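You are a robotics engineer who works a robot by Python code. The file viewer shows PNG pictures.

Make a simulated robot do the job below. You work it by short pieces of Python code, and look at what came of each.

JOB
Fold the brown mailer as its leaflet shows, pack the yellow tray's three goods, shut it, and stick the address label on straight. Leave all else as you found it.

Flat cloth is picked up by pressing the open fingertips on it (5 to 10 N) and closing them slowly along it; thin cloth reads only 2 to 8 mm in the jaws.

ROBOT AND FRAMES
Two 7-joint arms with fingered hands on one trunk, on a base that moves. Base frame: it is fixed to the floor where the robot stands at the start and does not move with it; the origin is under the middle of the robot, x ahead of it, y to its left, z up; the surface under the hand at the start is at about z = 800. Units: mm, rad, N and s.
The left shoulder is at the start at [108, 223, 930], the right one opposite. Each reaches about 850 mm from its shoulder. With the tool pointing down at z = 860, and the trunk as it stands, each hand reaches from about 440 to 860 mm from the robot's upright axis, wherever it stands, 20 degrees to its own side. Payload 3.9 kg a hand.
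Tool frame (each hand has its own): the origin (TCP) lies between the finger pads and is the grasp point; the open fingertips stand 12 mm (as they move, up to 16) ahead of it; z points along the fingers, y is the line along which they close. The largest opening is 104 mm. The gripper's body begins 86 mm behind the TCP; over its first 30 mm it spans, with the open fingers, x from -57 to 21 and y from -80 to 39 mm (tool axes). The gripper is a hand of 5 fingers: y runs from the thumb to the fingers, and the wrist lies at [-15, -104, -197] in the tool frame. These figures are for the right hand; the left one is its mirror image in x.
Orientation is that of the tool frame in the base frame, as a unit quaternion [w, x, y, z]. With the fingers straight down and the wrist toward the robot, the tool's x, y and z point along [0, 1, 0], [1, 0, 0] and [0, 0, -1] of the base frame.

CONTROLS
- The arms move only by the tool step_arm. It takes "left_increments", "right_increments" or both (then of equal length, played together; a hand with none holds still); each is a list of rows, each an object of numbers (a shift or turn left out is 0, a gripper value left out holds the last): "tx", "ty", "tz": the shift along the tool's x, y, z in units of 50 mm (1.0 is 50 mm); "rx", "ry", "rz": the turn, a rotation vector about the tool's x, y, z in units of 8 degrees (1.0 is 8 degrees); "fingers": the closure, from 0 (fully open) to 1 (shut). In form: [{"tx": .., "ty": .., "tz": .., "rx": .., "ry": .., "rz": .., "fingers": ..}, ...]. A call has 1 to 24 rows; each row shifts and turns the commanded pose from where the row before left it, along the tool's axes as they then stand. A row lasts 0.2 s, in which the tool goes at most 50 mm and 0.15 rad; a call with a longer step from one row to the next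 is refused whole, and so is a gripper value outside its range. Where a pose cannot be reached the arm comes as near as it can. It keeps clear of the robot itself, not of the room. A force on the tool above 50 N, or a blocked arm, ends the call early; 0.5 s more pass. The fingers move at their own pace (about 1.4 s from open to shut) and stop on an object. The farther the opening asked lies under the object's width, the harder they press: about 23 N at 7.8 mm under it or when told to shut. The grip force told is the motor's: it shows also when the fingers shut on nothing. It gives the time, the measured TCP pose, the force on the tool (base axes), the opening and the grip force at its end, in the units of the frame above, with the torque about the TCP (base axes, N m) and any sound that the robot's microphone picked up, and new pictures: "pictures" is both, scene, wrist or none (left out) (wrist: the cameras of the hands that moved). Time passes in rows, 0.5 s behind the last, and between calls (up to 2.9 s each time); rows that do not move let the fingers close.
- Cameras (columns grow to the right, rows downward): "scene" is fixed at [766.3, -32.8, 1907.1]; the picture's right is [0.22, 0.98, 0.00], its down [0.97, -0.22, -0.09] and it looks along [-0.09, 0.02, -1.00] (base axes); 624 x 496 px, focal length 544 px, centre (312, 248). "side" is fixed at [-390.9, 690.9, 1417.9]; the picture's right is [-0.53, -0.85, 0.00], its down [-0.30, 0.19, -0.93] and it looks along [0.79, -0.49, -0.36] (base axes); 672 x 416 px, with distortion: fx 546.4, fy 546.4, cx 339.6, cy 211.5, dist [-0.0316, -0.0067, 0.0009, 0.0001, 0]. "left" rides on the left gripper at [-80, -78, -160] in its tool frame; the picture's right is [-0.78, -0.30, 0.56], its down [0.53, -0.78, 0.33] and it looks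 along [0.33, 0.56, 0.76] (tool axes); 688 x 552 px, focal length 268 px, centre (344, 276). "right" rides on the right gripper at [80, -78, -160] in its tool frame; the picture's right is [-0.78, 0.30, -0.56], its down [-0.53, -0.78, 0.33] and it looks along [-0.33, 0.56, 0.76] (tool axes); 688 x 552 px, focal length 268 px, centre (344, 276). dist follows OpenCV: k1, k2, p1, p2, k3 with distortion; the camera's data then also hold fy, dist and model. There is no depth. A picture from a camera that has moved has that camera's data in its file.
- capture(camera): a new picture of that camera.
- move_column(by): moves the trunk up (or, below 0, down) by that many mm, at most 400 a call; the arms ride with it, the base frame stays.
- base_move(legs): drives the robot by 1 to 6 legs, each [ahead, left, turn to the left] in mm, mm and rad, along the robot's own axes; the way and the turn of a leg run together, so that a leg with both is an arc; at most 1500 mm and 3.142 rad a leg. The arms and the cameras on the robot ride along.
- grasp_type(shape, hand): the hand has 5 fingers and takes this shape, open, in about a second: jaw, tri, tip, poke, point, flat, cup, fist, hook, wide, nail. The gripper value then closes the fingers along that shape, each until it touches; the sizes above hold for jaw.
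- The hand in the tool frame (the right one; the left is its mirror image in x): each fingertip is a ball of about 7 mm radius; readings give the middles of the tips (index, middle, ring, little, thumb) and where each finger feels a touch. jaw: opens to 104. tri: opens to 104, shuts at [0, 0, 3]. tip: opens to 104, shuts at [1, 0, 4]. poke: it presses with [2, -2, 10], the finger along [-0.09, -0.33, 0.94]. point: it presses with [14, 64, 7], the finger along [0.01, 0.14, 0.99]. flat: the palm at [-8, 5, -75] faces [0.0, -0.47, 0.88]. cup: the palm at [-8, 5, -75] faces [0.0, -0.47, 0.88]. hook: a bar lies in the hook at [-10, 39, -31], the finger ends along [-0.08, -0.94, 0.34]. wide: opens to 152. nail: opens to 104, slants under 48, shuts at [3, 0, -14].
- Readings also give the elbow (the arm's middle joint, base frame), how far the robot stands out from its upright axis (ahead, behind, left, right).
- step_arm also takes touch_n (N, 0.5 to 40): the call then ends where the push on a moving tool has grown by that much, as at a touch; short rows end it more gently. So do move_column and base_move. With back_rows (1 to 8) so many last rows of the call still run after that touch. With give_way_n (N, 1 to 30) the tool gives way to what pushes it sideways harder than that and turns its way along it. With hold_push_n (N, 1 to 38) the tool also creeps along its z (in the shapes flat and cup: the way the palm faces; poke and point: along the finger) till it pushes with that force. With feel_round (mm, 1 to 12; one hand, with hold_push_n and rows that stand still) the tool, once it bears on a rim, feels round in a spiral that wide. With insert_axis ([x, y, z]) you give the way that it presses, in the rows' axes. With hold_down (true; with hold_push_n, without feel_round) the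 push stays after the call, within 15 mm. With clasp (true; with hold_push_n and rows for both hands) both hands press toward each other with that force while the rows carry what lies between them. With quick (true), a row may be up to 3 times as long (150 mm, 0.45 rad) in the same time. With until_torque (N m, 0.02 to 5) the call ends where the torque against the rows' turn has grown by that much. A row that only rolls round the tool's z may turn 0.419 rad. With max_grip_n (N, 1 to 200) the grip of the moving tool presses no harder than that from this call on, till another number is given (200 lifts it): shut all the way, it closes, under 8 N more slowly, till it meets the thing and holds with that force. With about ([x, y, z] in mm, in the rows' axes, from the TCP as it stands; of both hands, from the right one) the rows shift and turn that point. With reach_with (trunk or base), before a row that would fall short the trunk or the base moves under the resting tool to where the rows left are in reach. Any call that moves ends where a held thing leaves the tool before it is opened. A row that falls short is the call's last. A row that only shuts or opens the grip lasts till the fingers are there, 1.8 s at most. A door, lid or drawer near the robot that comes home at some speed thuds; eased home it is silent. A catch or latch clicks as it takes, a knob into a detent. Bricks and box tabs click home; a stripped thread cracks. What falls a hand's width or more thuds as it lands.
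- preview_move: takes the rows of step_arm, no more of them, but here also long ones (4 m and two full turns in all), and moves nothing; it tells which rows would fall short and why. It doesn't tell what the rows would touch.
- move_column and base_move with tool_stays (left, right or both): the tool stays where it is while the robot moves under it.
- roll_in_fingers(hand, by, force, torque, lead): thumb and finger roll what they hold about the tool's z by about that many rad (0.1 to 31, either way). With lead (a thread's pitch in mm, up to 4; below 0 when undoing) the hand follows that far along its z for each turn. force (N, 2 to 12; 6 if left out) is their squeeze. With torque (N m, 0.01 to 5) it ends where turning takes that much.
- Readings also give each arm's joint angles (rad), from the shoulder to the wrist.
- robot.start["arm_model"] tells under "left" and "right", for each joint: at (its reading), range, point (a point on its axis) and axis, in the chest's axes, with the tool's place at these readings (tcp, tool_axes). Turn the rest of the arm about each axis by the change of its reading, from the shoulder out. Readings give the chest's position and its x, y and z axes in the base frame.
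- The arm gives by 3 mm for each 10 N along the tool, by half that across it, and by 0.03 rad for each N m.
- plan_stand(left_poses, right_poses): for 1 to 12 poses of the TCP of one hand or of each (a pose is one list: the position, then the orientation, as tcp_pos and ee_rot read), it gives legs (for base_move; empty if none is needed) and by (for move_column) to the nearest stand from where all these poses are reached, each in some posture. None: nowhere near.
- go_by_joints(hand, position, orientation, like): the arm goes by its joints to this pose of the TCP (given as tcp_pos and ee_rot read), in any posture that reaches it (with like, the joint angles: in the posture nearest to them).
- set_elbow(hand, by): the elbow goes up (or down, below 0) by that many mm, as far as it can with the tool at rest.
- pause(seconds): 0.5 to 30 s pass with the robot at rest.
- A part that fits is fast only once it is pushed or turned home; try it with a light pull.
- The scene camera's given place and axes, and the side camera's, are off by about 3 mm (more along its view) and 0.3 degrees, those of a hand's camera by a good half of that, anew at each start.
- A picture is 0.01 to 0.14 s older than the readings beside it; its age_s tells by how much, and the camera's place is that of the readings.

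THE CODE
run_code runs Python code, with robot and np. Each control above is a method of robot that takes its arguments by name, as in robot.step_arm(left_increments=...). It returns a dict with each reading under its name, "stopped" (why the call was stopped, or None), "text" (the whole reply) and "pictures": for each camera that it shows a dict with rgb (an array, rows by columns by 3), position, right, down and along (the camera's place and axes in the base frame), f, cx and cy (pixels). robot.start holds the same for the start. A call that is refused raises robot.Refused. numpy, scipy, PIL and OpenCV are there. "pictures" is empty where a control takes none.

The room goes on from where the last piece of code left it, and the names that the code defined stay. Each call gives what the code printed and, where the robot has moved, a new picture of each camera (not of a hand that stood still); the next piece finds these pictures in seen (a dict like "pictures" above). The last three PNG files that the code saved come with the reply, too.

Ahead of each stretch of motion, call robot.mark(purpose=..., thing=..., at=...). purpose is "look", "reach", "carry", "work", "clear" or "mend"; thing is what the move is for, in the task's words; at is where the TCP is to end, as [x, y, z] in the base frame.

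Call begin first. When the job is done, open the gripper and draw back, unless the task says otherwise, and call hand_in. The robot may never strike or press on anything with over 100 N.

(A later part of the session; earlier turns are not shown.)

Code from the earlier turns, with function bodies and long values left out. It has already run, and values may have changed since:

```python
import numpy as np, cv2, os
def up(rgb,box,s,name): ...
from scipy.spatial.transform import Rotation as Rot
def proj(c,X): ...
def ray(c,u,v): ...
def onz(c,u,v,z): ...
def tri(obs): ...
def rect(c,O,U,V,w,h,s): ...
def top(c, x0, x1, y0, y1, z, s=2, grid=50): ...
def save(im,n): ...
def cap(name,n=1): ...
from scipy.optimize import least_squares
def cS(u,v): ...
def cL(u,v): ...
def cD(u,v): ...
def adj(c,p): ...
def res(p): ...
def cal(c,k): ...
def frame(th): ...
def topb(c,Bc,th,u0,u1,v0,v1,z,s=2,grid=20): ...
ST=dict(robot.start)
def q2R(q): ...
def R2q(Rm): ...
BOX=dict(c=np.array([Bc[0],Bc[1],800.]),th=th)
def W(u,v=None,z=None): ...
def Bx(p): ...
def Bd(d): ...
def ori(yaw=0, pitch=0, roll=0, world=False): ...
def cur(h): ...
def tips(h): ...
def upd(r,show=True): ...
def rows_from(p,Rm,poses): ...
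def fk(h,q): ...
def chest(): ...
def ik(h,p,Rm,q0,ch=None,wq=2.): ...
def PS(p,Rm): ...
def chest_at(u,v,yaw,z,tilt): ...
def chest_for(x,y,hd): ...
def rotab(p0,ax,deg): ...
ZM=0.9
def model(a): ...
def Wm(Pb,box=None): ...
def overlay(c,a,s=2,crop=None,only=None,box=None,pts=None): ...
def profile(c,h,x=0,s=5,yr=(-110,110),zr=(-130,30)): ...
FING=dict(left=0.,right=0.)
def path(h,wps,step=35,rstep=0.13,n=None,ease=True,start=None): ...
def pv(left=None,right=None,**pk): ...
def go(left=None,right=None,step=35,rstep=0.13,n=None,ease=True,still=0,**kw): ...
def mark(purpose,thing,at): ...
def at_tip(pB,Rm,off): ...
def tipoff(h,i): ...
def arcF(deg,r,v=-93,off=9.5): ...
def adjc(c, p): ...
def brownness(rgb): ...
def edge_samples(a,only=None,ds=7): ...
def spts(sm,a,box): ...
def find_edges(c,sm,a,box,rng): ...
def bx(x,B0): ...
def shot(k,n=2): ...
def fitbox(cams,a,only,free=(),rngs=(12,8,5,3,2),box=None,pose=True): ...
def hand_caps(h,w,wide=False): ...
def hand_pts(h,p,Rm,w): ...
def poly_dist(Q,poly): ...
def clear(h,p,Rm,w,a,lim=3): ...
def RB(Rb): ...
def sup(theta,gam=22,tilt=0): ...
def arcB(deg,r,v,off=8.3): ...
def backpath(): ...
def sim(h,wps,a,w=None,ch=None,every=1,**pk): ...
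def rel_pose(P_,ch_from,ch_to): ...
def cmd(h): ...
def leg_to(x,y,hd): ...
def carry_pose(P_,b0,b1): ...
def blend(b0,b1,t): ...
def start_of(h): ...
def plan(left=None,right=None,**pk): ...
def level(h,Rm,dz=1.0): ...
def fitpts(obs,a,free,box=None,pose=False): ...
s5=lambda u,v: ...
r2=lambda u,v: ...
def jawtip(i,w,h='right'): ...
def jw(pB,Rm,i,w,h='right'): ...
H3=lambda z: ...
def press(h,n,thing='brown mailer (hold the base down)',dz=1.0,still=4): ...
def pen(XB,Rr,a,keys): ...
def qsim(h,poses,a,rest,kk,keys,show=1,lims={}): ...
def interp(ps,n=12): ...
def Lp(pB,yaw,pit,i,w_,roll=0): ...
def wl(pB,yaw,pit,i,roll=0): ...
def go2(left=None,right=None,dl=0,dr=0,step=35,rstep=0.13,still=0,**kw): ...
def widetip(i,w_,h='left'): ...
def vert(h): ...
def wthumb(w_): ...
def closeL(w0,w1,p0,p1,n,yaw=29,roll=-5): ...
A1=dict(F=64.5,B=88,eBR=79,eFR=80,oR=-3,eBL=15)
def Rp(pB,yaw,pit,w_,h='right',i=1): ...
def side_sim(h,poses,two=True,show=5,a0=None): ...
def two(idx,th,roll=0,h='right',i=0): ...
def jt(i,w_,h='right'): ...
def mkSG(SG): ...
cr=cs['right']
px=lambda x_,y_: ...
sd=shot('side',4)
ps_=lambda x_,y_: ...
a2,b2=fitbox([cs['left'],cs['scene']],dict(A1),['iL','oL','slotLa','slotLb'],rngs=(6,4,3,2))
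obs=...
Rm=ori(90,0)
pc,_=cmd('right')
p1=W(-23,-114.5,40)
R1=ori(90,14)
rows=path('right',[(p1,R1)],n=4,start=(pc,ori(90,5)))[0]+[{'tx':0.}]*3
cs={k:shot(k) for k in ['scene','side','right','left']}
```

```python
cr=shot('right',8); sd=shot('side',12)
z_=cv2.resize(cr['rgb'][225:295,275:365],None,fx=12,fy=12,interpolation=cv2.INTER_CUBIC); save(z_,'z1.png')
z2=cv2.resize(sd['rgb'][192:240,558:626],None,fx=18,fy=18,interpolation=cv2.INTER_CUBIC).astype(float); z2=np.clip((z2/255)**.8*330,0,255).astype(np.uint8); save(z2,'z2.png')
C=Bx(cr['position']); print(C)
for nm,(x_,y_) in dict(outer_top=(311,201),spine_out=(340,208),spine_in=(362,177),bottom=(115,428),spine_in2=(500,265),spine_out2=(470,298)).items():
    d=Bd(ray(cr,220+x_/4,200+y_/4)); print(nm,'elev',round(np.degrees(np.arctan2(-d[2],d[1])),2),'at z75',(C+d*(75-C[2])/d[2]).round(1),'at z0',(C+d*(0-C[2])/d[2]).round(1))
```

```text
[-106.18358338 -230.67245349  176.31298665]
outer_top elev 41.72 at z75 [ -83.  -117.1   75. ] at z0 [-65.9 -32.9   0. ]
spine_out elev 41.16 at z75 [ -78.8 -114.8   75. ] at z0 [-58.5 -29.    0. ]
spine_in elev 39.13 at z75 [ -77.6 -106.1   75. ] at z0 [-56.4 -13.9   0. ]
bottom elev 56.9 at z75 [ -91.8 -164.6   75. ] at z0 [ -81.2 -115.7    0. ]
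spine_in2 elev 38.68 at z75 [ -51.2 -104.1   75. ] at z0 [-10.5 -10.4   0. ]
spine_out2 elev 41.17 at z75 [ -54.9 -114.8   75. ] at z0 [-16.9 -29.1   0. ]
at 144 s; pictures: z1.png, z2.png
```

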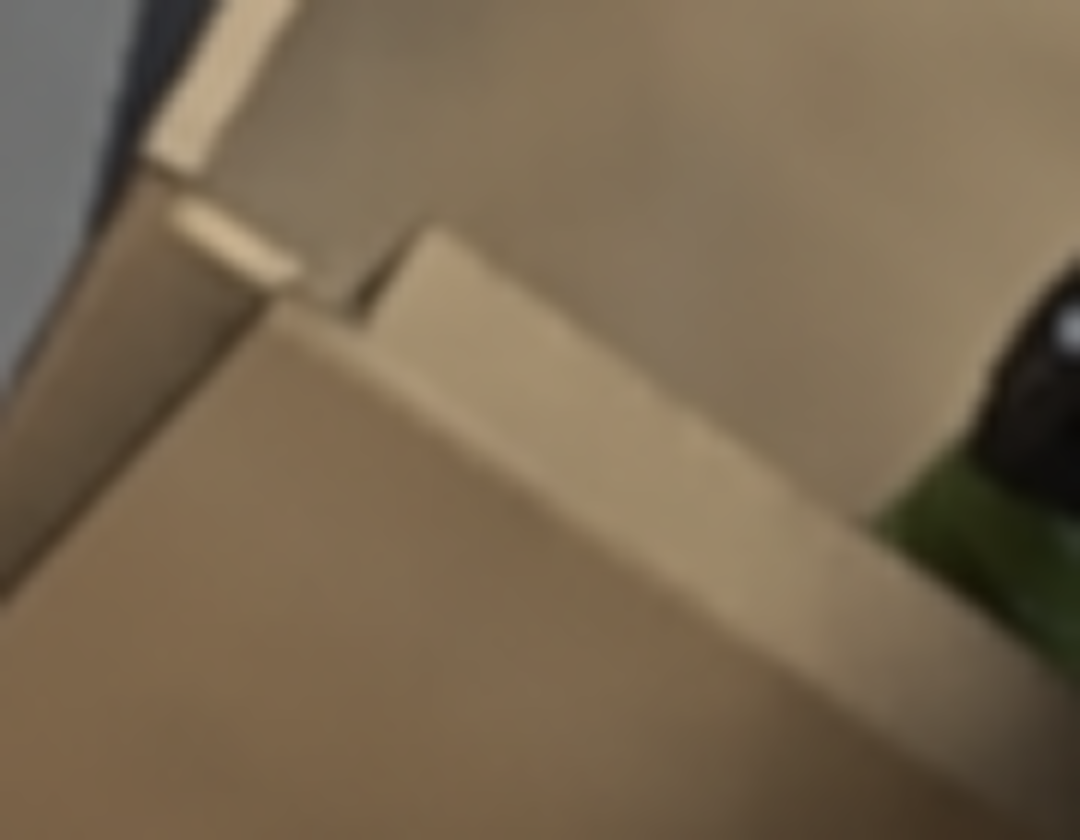

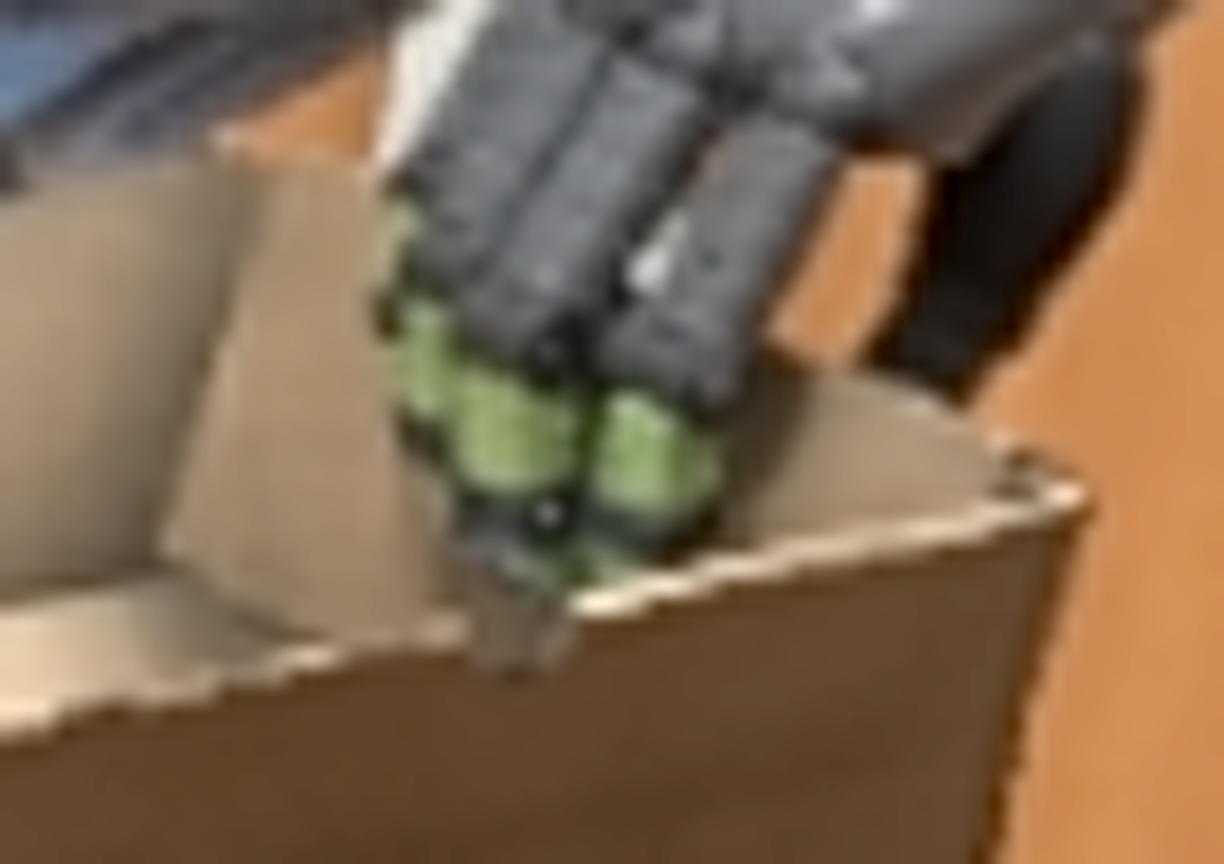

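```python
cs={k:shot(k) for k in ['scene','left','right']}
a2,b2=fitbox([cs['left'],cs['scene']],dict(A1,F=82),['iL','oL','slotLa','slotLb','eFL'],free=('F',),rngs=(6,4,3,2))
BOX['c']=b2['c'].copy(); BOX['th']=b2['th']
A1.update(F=82,B=81,eBL=5,eFL=0,iR=165,sR=50,oR=90)
save(overlay(cs['left'],A1,s=1.5),'ovl.png'); save(overlay(cs['right'],A1,s=3,crop=(230,90,520,400)),'ovr.png')
print([Bx(t).round() for t in tips('left')])
LC=[((103,158,45),25,0,0,125),((93,162,52),8,-11,0,152),((66,160,55),0,-10,0,152),((69,156,56),0,0,0,152),((68,135,55),2,0,0,122)]
ps=[cur('left')+(85,)]+[Lp(*s_) for s_ in LC]
aa=qsim('left',interp(ps),dict(A1),dict(eBL=0,eFL=0,wL=0),dict(eBL=.3,eFL=.3,wL=.6),['B','F','eBL','eFL','wL','lid'],show=5)
LW=[(p_,R_,1-w_/152) for p_,R_,w_ in ps[1:]]
r=pv(left=LW,step=20)
```

```text
fit n [12, 49] med 0.18 [ 471.1 -570.5  800.4] -8.75 {'F': np.float64(80.2), 'B': 81, 'eBR': 90, 'eFR': 90, 'oR': 90.5, 'eBL': 15, 'iR': 179}
[array([105., 154.,  25.]), array([ 95., 168.,  25.]), array([103., 193.,  37.]), array([ 71., 191.,  37.]), array([ 27., 105.,  11.])]
0 88 {'eBL': 9, 'eFL': 0, 'wL': 0} {'midP/eBL': -3.5, 'mid/eBL': 0.0, 'ringP/eBL': -4.0, 'ring/eBL': -6.4, 'lit/eBL': -1.3}
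5 100 {'eBL': 18, 'eFL': 0, 'wL': 0} {'ringP/eBL': -0.1}
10 112 {'eBL': 12, 'eFL': 0, 'wL': 0} {'ring/eBL': -0.0}
15 125 {'eBL': 8, 'eFL': 0, 'wL': 0} {'ring/eBL': -0.0, 'idxP/wL': 0.2}
20 134 {'eBL': 5, 'eFL': 0, 'wL': 0} {'ring/eBL': -0.0}
25 143 {'eBL': 8, 'eFL': 0, 'wL': 0} {'idx/eBL': -0.0}
30 152 {'eBL': 13, 'eFL': 0, 'wL': 0} {'idx/eBL': -0.0}
35 152 {'eBL': 28, 'eFL': 0, 'wL': 0} {'idx/eBL': -0.1}
40 152 {'eBL': 40, 'eFL': 0, 'wL': 0} {'idx/eBL': -0.1}
45 152 {'eBL': 45, 'eFL': 0, 'wL': 0} {'idx/eBL': -0.1}
50 142 {'eBL': 51, 'eFL': 12, 'wL': 0} {'idx/eBL': -0.1, 'th/eFL': -0.0}
55 130 {'eBL': 61, 'eFL': 32, 'wL': 0} {'idx/eBL': -0.2, 'thP/eFL': -3.1, 'th/eFL': -3.5}
58 122 {'eBL': 68, 'eFL': 44, 'wL': 0} {'idx/eBL': -0.3, 'thP/eFL': -5.3, 'th/eFL': -7.2}
10 rows: every row is in reach
left fingertips at the last pose, as now bent (base frame): [[541.0, -445.0, 847.0], [543.0, -428.0, 848.0], [567.0, -416.0, 860.0], [542.0, -396.0, 866.0], [448.0, -429.0, 848.0]]
at 144 s; pictures: scene, side, ovl.png, ovr.png
```

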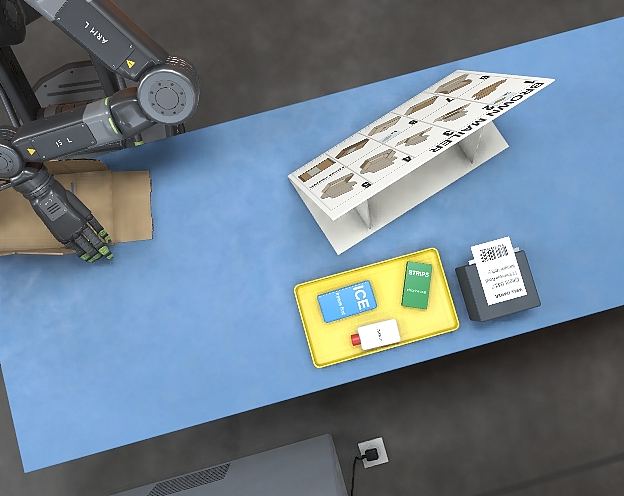

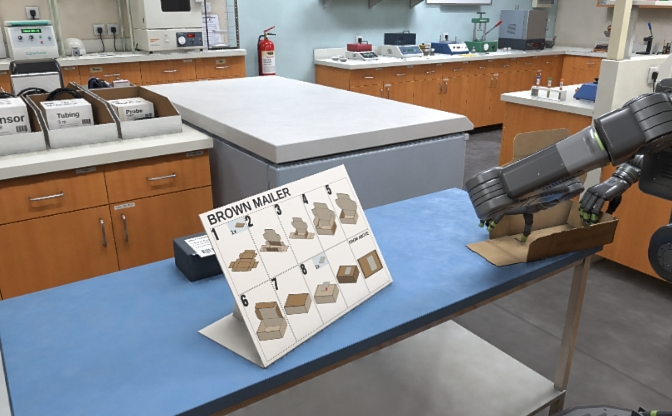

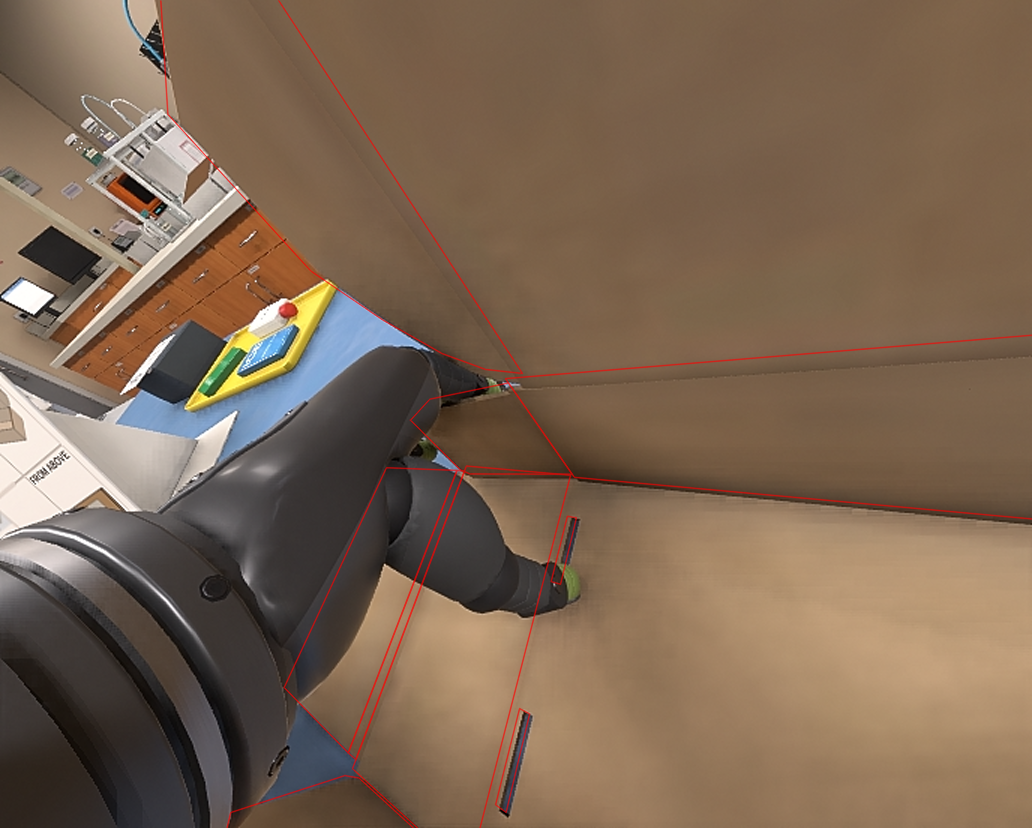

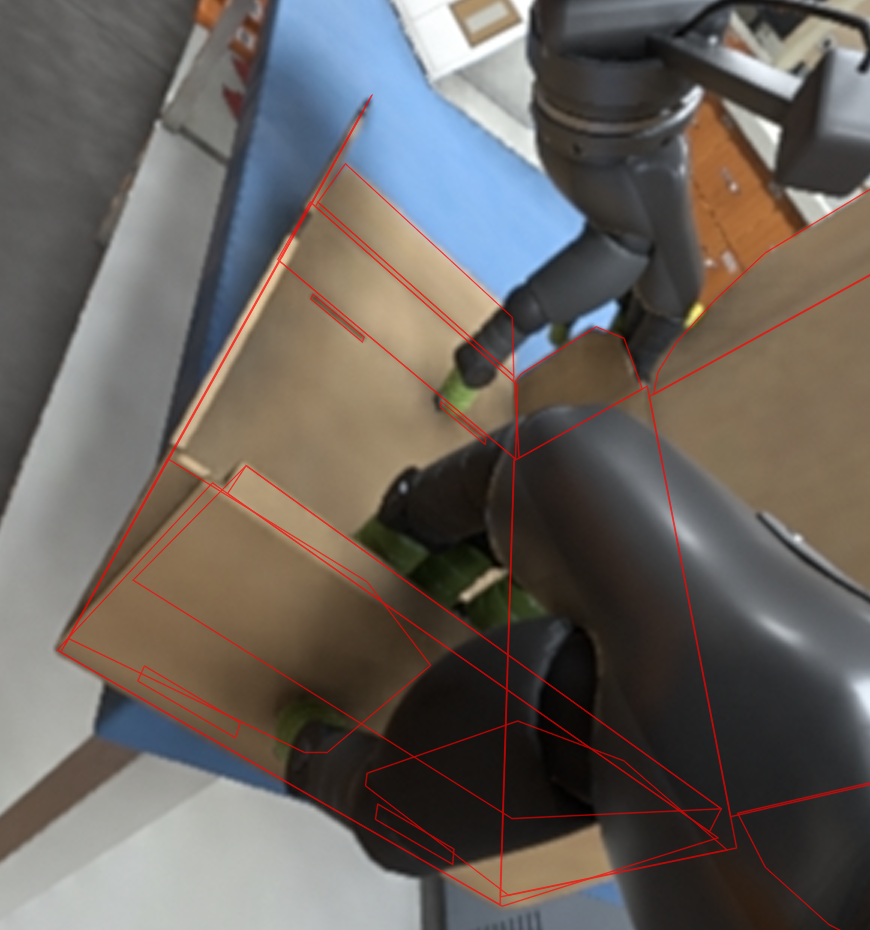

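```python
LC=[((103,158,45),25,0,0,125),((93,162,52),8,-12,0,152),((65,160,55),0,-11,0,152),((67,156,56),0,0,0,152),((68,136,55),2,0,0,124)]
ps=[Lp(*s_) for s_ in LC]; LW=[(p_,R_,1-w_/152) for p_,R_,w_ in ps]
mark('work','brown mailer (clamp both left ears, walls upright)',LW[-1][0])
go(left=LW,step=13,rstep=.1)
print([Bx(t).round() for t in tips('left')])
cs={k:shot(k) for k in ['scene','side','right','left']}
A1.update(eBL=62,eFL=55)
save(overlay(cs['right'],A1,s=3,crop=(230,90,520,400)),'ovr.png'); save(overlay(cs['left'],A1,s=1.5),'ovl.png')
```

```text
t 146.8 stopped: None
  l tcpB [ -1.7 143.8  50.5] F [1.  3.8 0.8] w 147.5 gf 5.2 idx [ 78.7 143.4  63.5] th [-77.9 141.2  60.6]
  r tcpB [ -20.5 -115.8   37.9] F [-0.9 -4.   0. ] w 20.2 gf 23.1 idx [-27.4 -98.1  38.7] th [ -20.4 -124.5   34.2]
   | left_touch: [[-7.3, 68.5, -36.3], -, -, -, -]
   | right_touch: [[5.7, 13.7, 3.2], [-11.1, 13.8, 3.0], [-27.9, 15.2, -0.7], [-43.2, 15.2, -11.1], [-0.2, -4.1, 1.9]]
   | left joints allow a turn about the tool's z of: [4.538, -0.698]
[array([ 79., 143.,  64.]), array([ 77., 158.,  62.]), array([ 73., 174.,  61.]), array([ 68., 190.,  81.]), array([-78., 141.,  61.])]
at 148 s; pictures: scene, right, left, side, ovr.png, ovl.png
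```

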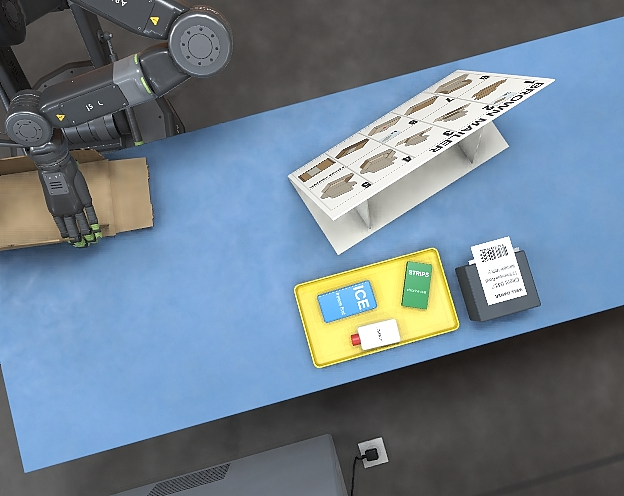

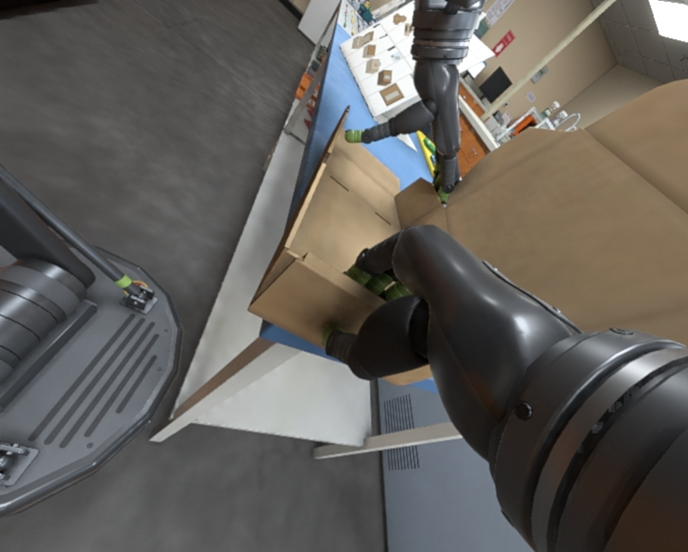

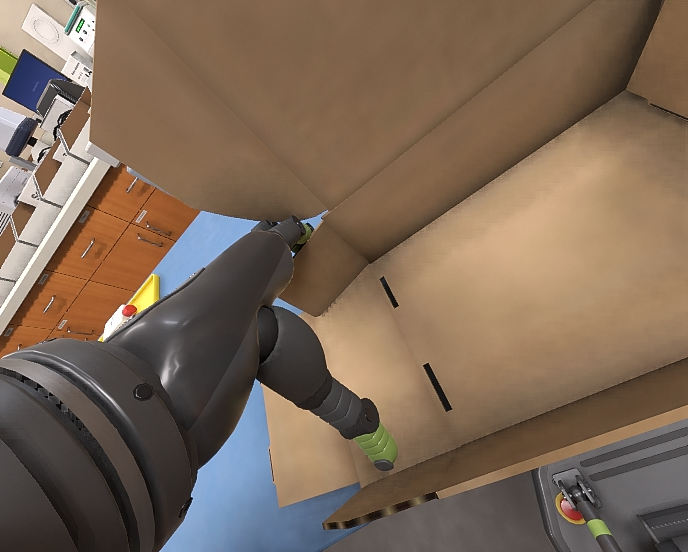

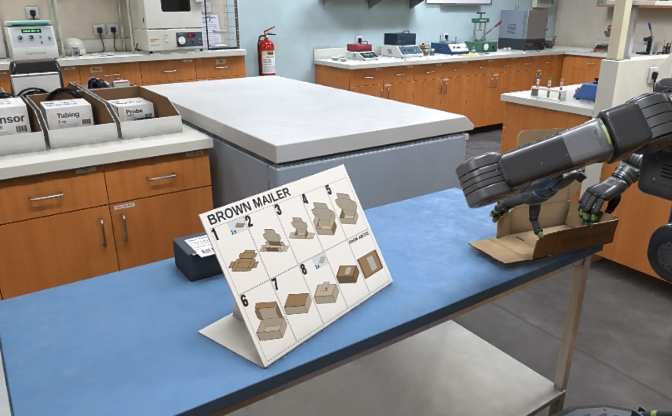

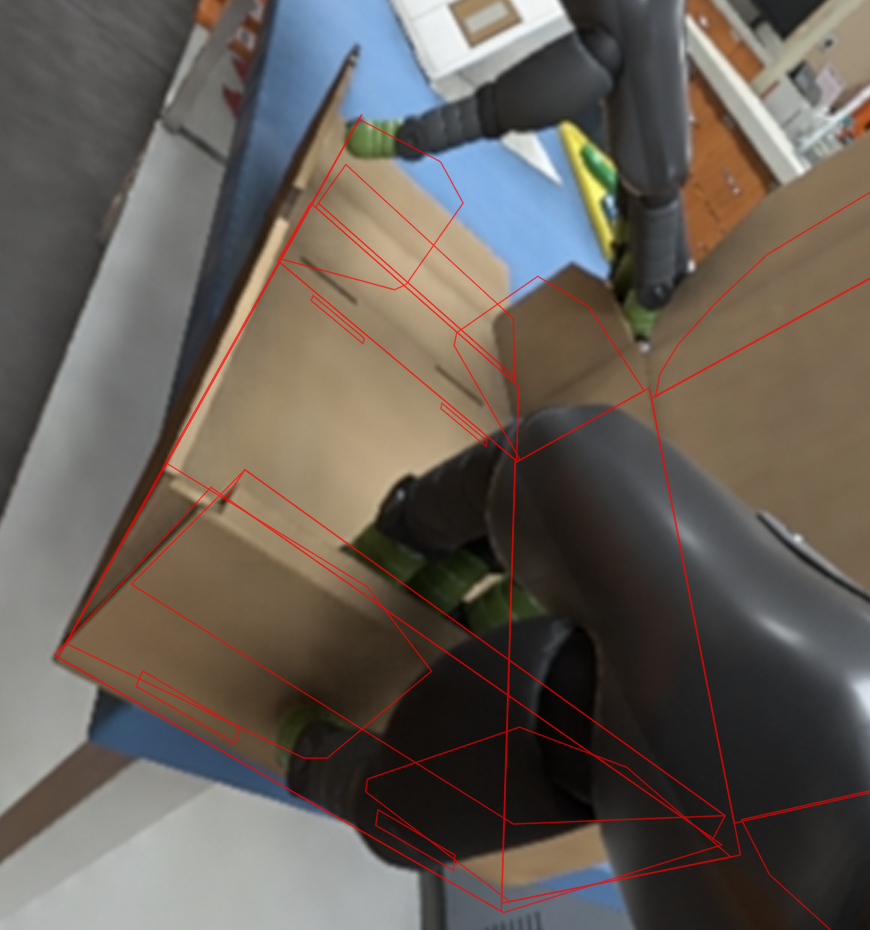

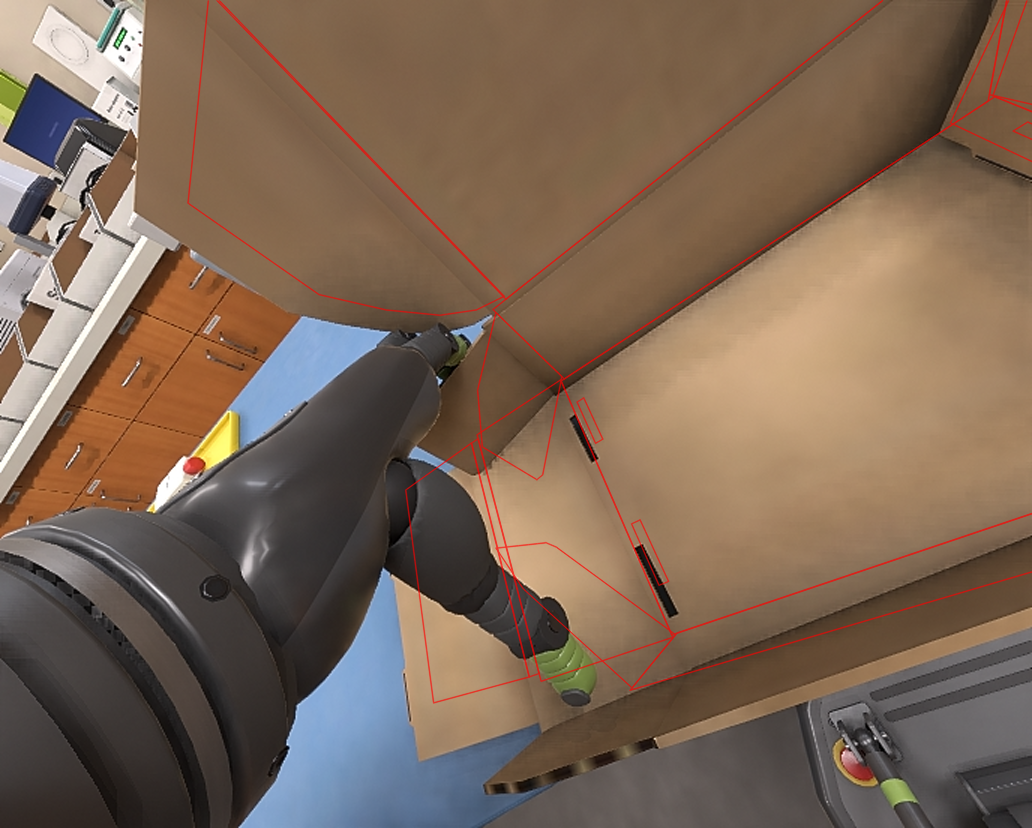

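```python
def fit6(obs,a,free,x0=None,show=True):
    """6-dof pose relative to BOX (rotation about the box centre) and panel angles"""
    def un(x):
        aa=dict(a)
        for n_,d in zip(free,x[6:]): aa[n_]=a.get(n_,0)+d
        return aa,Rot.from_rotvec(np.radians(x[3:6])).as_matrix(),x[:3]
    def f(x):
        aa,Rr,t=un(x); T=model(aa)[1]
        return np.concatenate([proj(c,W(Rr@(T[k]@[uv[0],uv[1],ZM,1])[:3]+t))-px for c,k,uv,px in obs]+[x[6:]*.02])
    so=least_squares(f,np.zeros(6+len(free)) if x0 is None else x0,loss='soft_l1'); aa,Rr,t=un(so.x)
    if show: print('t',so.x[:3].round(1),'rot',so.x[3:6].round(1),{k:round(float(aa[k]),1) for k in free},so.fun[:2*len(obs)].round(1))
    return aa,Rr,t
def overlay6(c,a,Rr,t,s=2,crop=None,only=None):
    im=cv2.resize(c['rgb'],None,fx=s,fy=s,interpolation=cv2.INTER_CUBIC); ov=im.copy()
    for k,Pb in model(a)[0].items():
        if only is not None and k not in only: continue
        Q=np.vstack([np.linspace(Pb[i],Pb[(i+1)%len(Pb)],6) for i in range(len(Pb))]); Xw=Wm(Q@Rr.T+t)
        if ((Xw-c['position'])@c['along']).min()<10: continue
        p=proj(c,Xw)*s-.5; cv2.polylines(ov,[np.round(p*16).astype(np.int32)],True,(255,0,0),1,cv2.LINE_AA,4)
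    im=cv2.addWeighted(im,.3,ov,.7,0)
    if crop: im=im[int(crop[1]*s):int(crop[3]*s),int(crop[0]*s):int(crop[2]*s)]
    return im
cl,cr=cs['left'],cs['right']; pr=lambda x_,y_:np.array([230+x_/3,90+y_/3]); pl=lambda x_,y_:np.array([x_/1.5,y_/1.5])
obs=[(cl,'base',(56,111.5),pl(574,416)),(cl,'base',(25,111.5),pl(594,461)),(cl,'base',(-25,111.5),pl(640,546)),(cl,'base',(-56,111.5),pl(673,615)),(cl,'base',(76.5,117),pl(557,393)),(cl,'base',(76.5,-105),pl(940,135)),
 (cl,'lid',(150,106.5),pl(493,317)),(cl,'iL',(-70.7,269.3),pl(419,760)),(cl,'eFL',(-131.6,187.5),pl(487,789)),(cl,'eBL',(80,186),pl(477,474)),
 (cr,'base',(-77.5,-119),pr(55,658)),(cr,'base',(-56,111.5),pr(303,259)),(cr,'base',(-25,111.5),pr(355,301)),(cr,'base',(25,111.5),pr(438,368)),(cr,'base',(56,111.5),pr(482,404)),(cr,'eBL',(131.6,187.5),pr(572,263)),(cr,'F',(-149.5,-115.5),pr(170,470)),(cr,'oR',(-77.5,-192),pr(205,508)),(cr,'eFL',(-131.6,187.5),pr(357,47))]
a6,R6,t6=fit6(obs,dict(A1,eBL=40,eFL=0),['F','B','eBL','eFL','oL','oR'])
save(overlay6(cr,a6,R6,t6,s=3,crop=(230,90,520,400)),'ovr.png'); save(overlay6(cl,a6,R6,t6,s=1.5),'ovl.png'); save(overlay6(cs['side'],a6,R6,t6,s=6,crop=(450,120,660,290)),'ovs.png')
print('L tips in the tilted box',[(R6.T@(Bx(t)-t6)).round() for t in tips('left')],'R',[(R6.T@(Bx(t)-t6)).round() for t in tips('right')])
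```

```text
t [-7.2  3.1  5.7] rot [2.5 0.7 3.4] {'F': 82.3, 'B': 85.0, 'eBL': 17.4, 'eFL': -0.3, 'oL': -0.4, 'oR': 88.5} [-1.   1.   0.3 -0.2 -1.3  0.7 -0.5 -0.1 -2.9  2.8  1.9 -1.4  2.  -0.1
  0.1  0.2 -4.6  0.3 -0.7  0.6 -0.9  0.7 -0.1  0.6  0.4  1.3 -0.6  0.8
 -0.1  1.3  0.4 -0.  -0.2  0.4  0.9  0.3 -0.5  2.5]
L tips in the tilted box [array([ 93., 137.,  53.]), array([ 92., 152.,  50.]), array([ 90., 169.,  49.]), array([ 85., 186.,  68.]), array([-63., 144.,  48.])] R [array([-26., -98.,  37.]), array([ -9., -96.,  38.]), array([  7., -98.,  41.]), array([  23., -101.,   53.]), array([ -21., -125.,   34.])]
at 148 s; pictures: ovr.png, ovl.png, ovs.png
```

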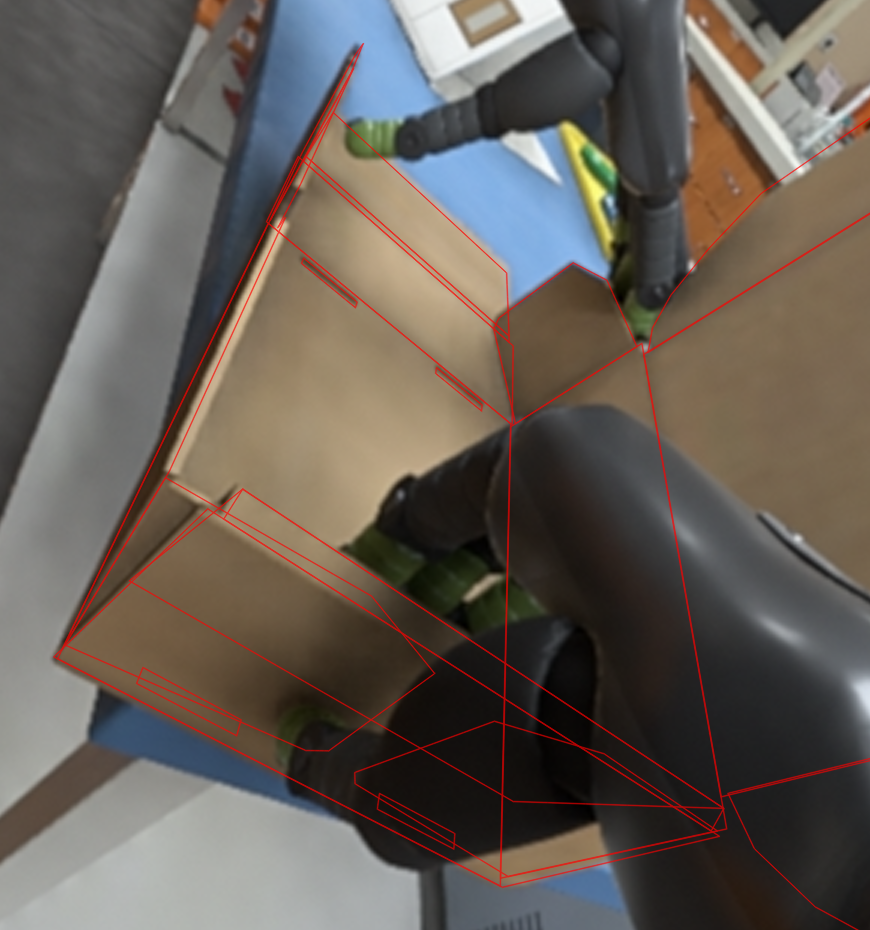

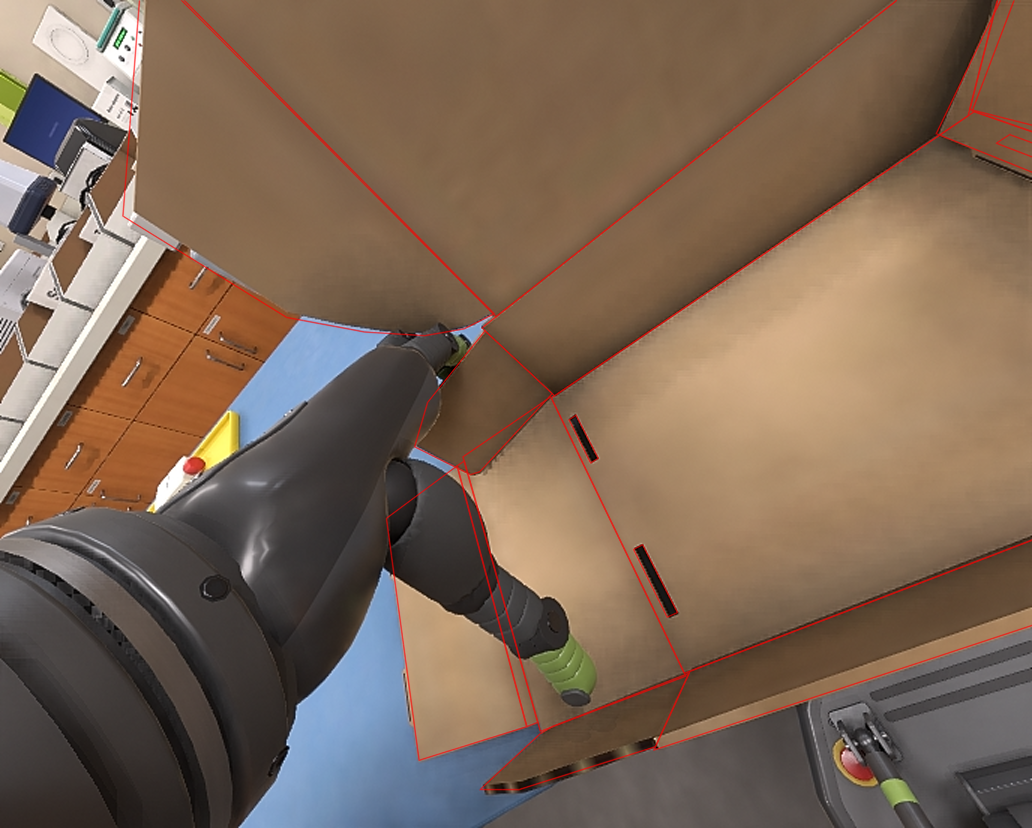

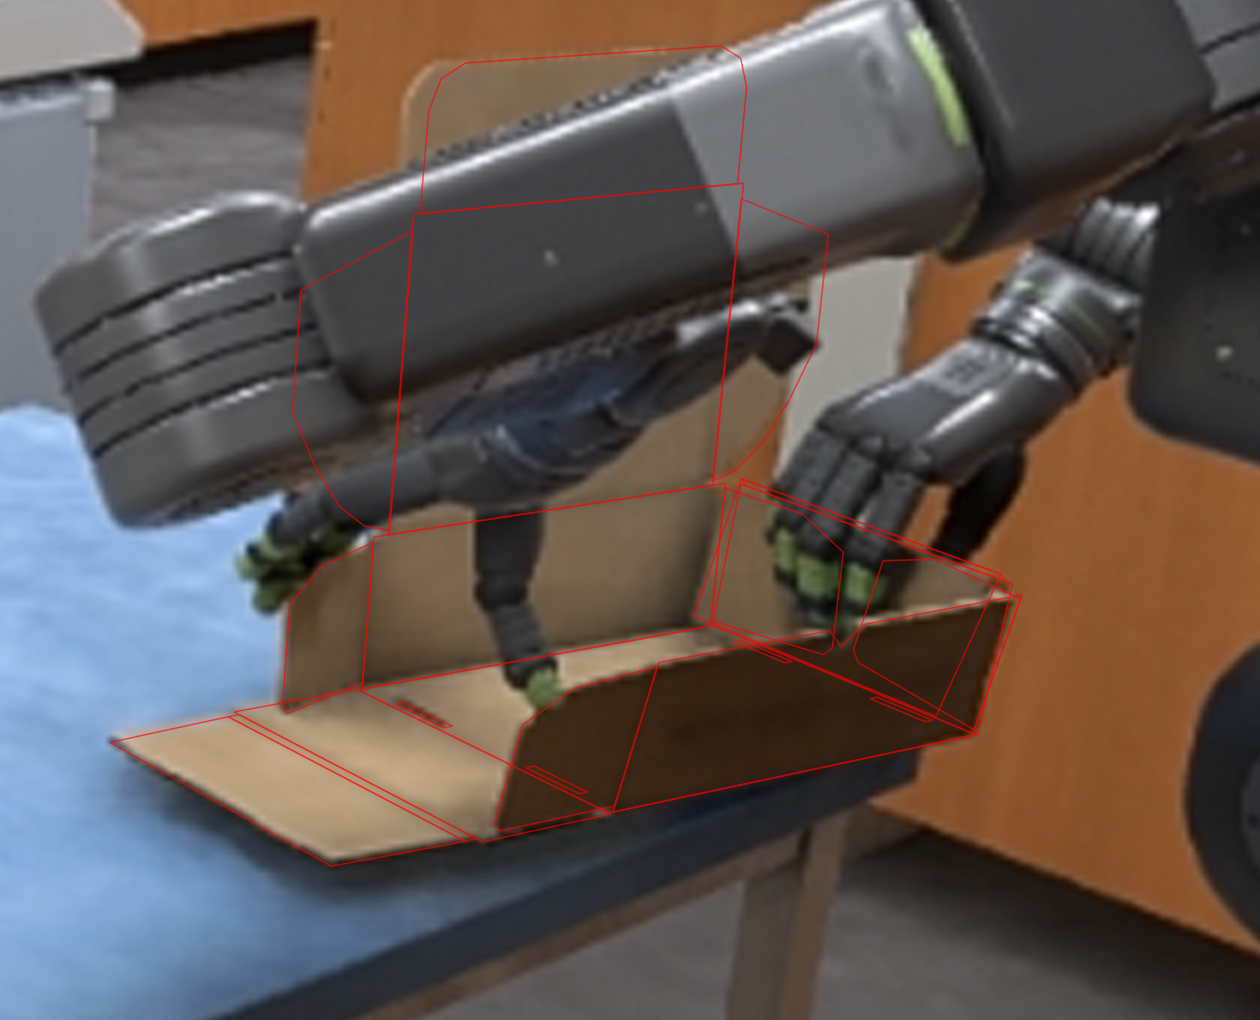

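```python
cr=shot('right',8); cl=shot('left',8)
save(cv2.resize(cr['rgb'][230:300,270:360],None,fx=12,fy=12,interpolation=cv2.INTER_CUBIC),'z1.png')
z2=cv2.resize(cl['rgb'][0:150,570:688],None,fx=8,fy=8,interpolation=cv2.INTER_CUBIC).astype(float); save(np.clip((z2/255)**.8*330,0,255).astype(np.uint8),'z2.png')
save(overlay6(cl,dict(a6,iR=171,sR=75),R6,t6,s=8,crop=(570,0,688,150)),'z3.png')
```

```text
at 153 s; pictures: z1.png, z2.png, z3.png
```

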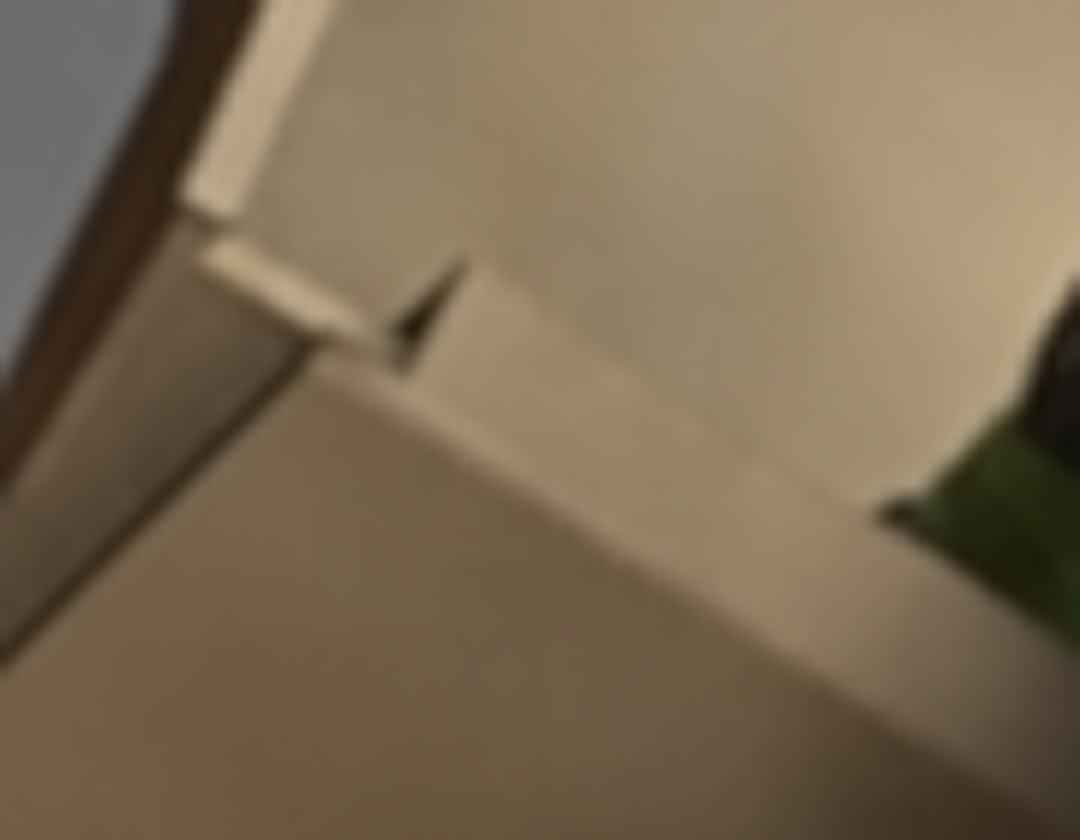

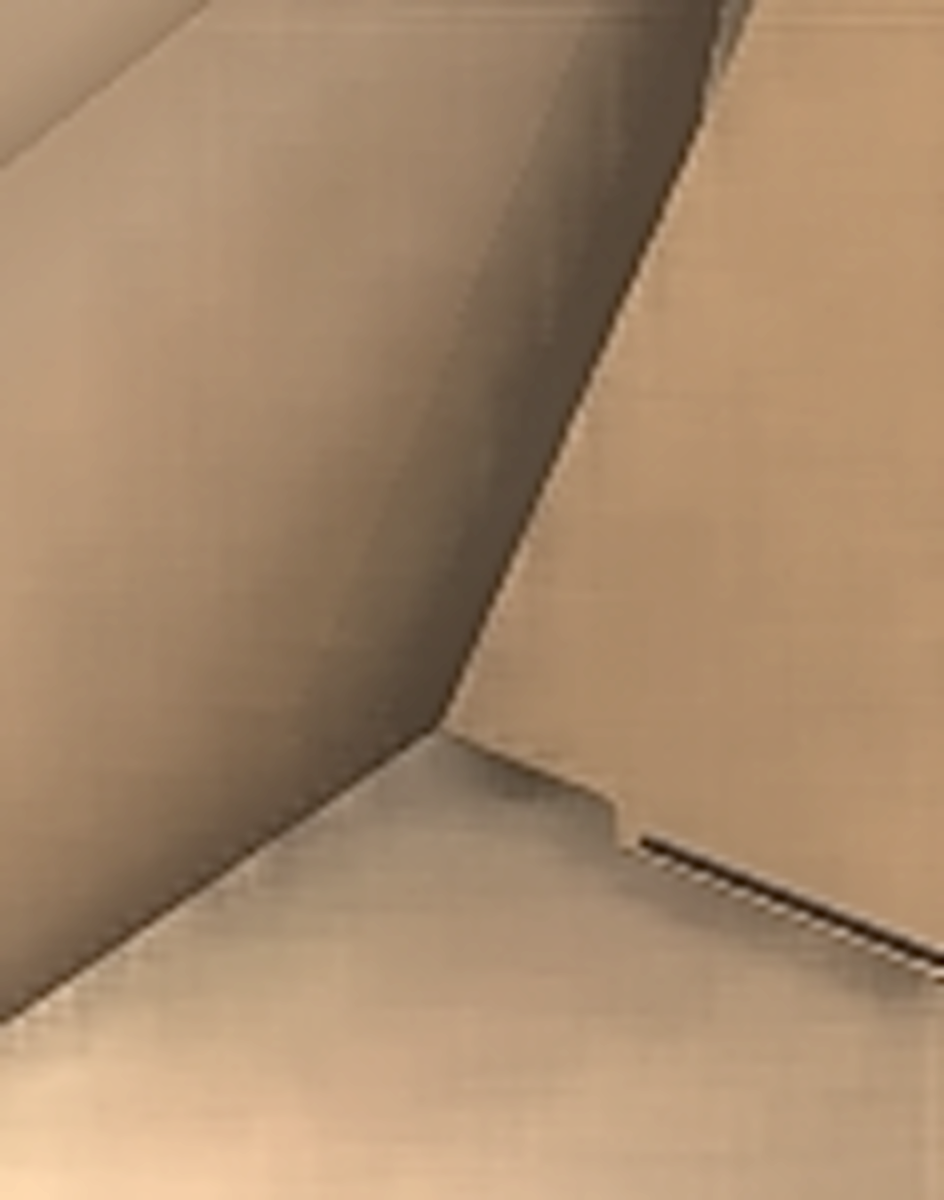

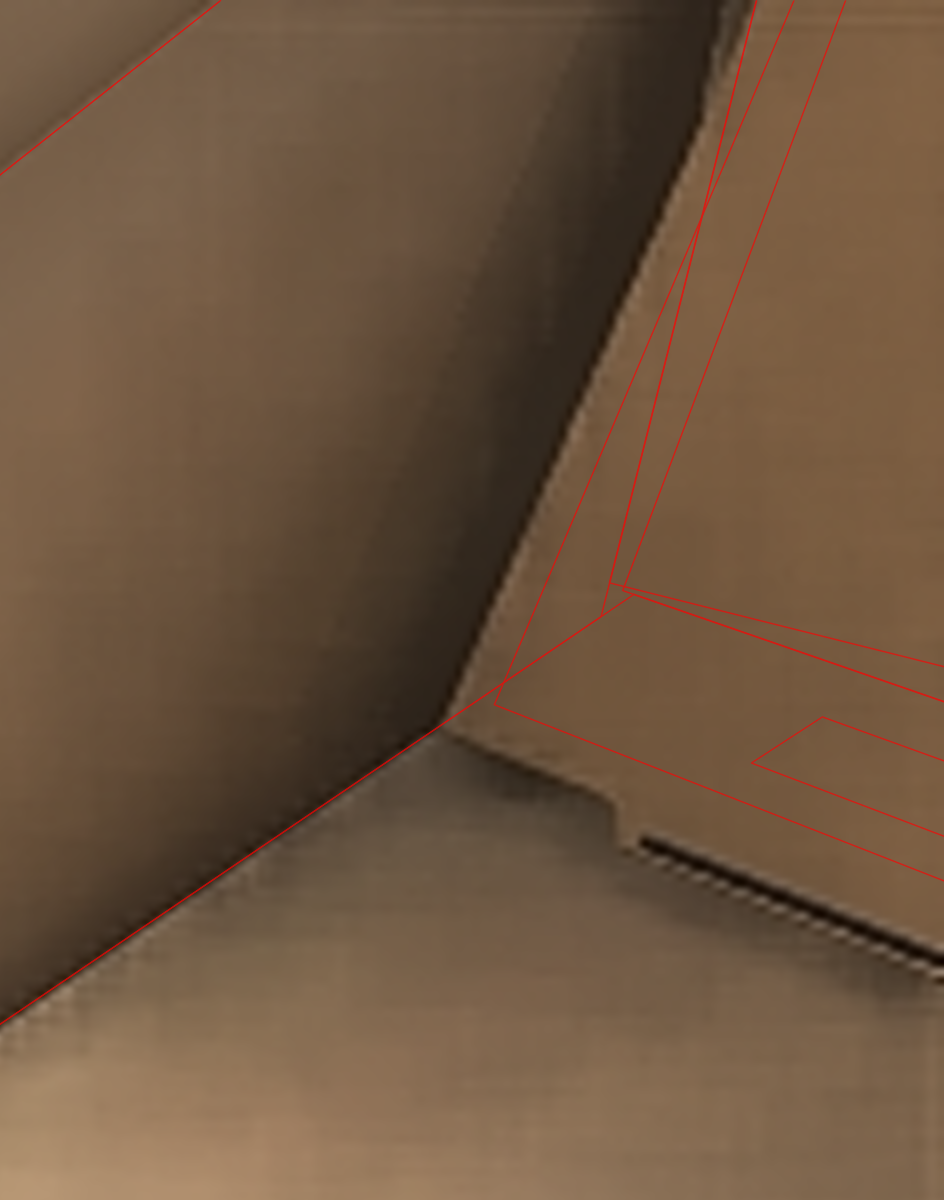

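```python
upd(robot.pause(0.5),show=True) if False else None
Bold=dict(c=BOX['c'].copy(),th=BOX['th'])
cnow=W(t6[0],t6[1],0); thnow=BOX['th']+np.radians(3.4)
pR,RR=cmd('right'); print(Bx(pR))
D=W(50,48,0)-W(0,0,0)
def inbox(c_,th_,fn):
    sv=dict(BOX); BOX['c']=np.array(c_,float); BOX['th']=th_
    try: return fn()
    finally: BOX.update(sv)
l1=inbox(cnow,thnow,lambda:Lp((92,158,60),-4,0,0,150))
l2=inbox(cnow+D,thnow,lambda:Lp((88,173,55),-8,0,0,152))
LW=[(l1[0],l1[1],0.02),(l2[0],l2[1],0.)]
pe=cur('right')[0]+D; pe[2]=800.4+37
RW=[(pe,ori(91.5,2))]
for h_,w_,d_ in(('left',LW,0),('right',RW,2)):
    print(h_,len(path(h_,w_,start=start_of(h_),step=16)[0]))
rl=path('left',LW,start=start_of('left'),n=9)[0]
rr=[{'tx':0.}]*2+path('right',RW,start=start_of('right'),n=7)[0]
r=robot.preview_move(left_increments=rl,right_increments=rr); print(r['text'])
if 'every row' in r['text']:
    mark('carry','brown mailer (slide it fully onto the table)',pe)
    upd(robot.step_arm(left_increments=rl,right_increments=rr)); FING['left']=0.
    BOX['c']=cnow+D; BOX['th']=thnow
    mark('work','brown mailer (hold it down by its right wall)',pe-[0,0,3])
    upd(robot.step_arm(right_increments=[{'tx':0.}]*3,hold_push_n=14,hold_down=True))
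    print([Bx(t).round() for t in tips('left')],[Bx(t).round(1) for t in tips('right')])
    cs={k:shot(k) for k in ['scene','side','right','left']}
    A1.update(eBL=10,eFL=0,B=83,F=82,iR=168)
    save(overlay(cs['right'],A1,s=3,crop=(200,60,520,400)),'ovr.png'); save(overlay(cs['left'],A1,s=1.5),'ovl.png')
```

```text
[ -19.66468329 -115.37753936   39.50874323]
left 9
right 6
every row is in reach
left fingertips at the last pose, as now bent (base frame): [[623.0, -359.0, 854.0], [625.0, -345.0, 853.0], [626.0, -329.0, 852.0], [625.0, -312.0, 873.0], [474.0, -319.0, 852.0]]
right fingertips at the last pose, as now bent (base frame): [[487.0, -623.0, 835.0], [504.0, -625.0, 835.0], [520.0, -626.0, 839.0], [534.0, -628.0, 850.0], [489.0, -651.0, 835.0]]
t 158.6 stopped: None
  l tcpB [ 38.1 242.5  40.8] F [ 1.4  0.2 -0.1] w 151.4 gf 0.0 idx [120.1 229.1  54.9] th [-44.9 249.8  55.5]
  r tcpB [ 29.6 -67.3  37. ] F [ 0.3 -0.3 -0.5] w 18.8 gf 23.0 idx [ 23.4 -50.   34.8] th [ 29.  -75.9  35.1]
   | left_touch: [[-9.1, 73.8, -23.9], -, -, -, -]
   | right_touch: [[5.4, 13.0, 2.6], [-11.0, 13.3, 3.3], [-27.6, 12.9, -0.6], -, [1.0, -3.4, 2.1]]
   | left joints allow a turn about the tool's z of: [0.524, -2.094]
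   | right joints allow a turn about the tool's z of: [2.793, 0.0]
t 159.4 stopped: None
  l tcpB [  6.7 191.2  42. ] F [0.3 0.3 0.2] w 151.5 gf 0.1 idx [ 86.8 173.5  56.3] th [-75.7 203.4  56.7]
  r tcpB [ -19.2 -116.6   35.8] F [ 0.  -4.5 15.9] w 18.9 gf 22.9 idx [ -24.5 -100.2   34.8] th [ -19.7 -124.1   32.7]
   | left_mean force: [0.31, 0.26, 0.38]
   | left_touch: [[-9.7, 74.6, -23.2], -, -, -, -]
   | right_mean force: [-0.16, -3.19, 9.98]
   | right_still pressing with: 14
   | right_touch: [[6.2, 12.5, 2.6], [-10.9, 12.9, 2.8], [-26.7, 13.5, -2.4], -, [2.1, -4.3, 2.3]]
   | right joints allow a turn about the tool's z of: [2.793, 0.0]
[array([ 87., 174.,  56.]), array([ 91., 190.,  55.]), array([ 93., 206.,  59.]), array([ 89., 226.,  80.]), array([-76., 203.,  57.])] [array([ -24.5, -100.2,   34.8]), array([ -8.1, -98.8,  34.3]), array([  8.3, -99.9,  39.1]), array([  23.4, -100.6,   48.9]), array([ -19.7, -124.1,   32.7])]
at 160 s; pictures: scene, right, left, side, ovr.png, ovl.png
```

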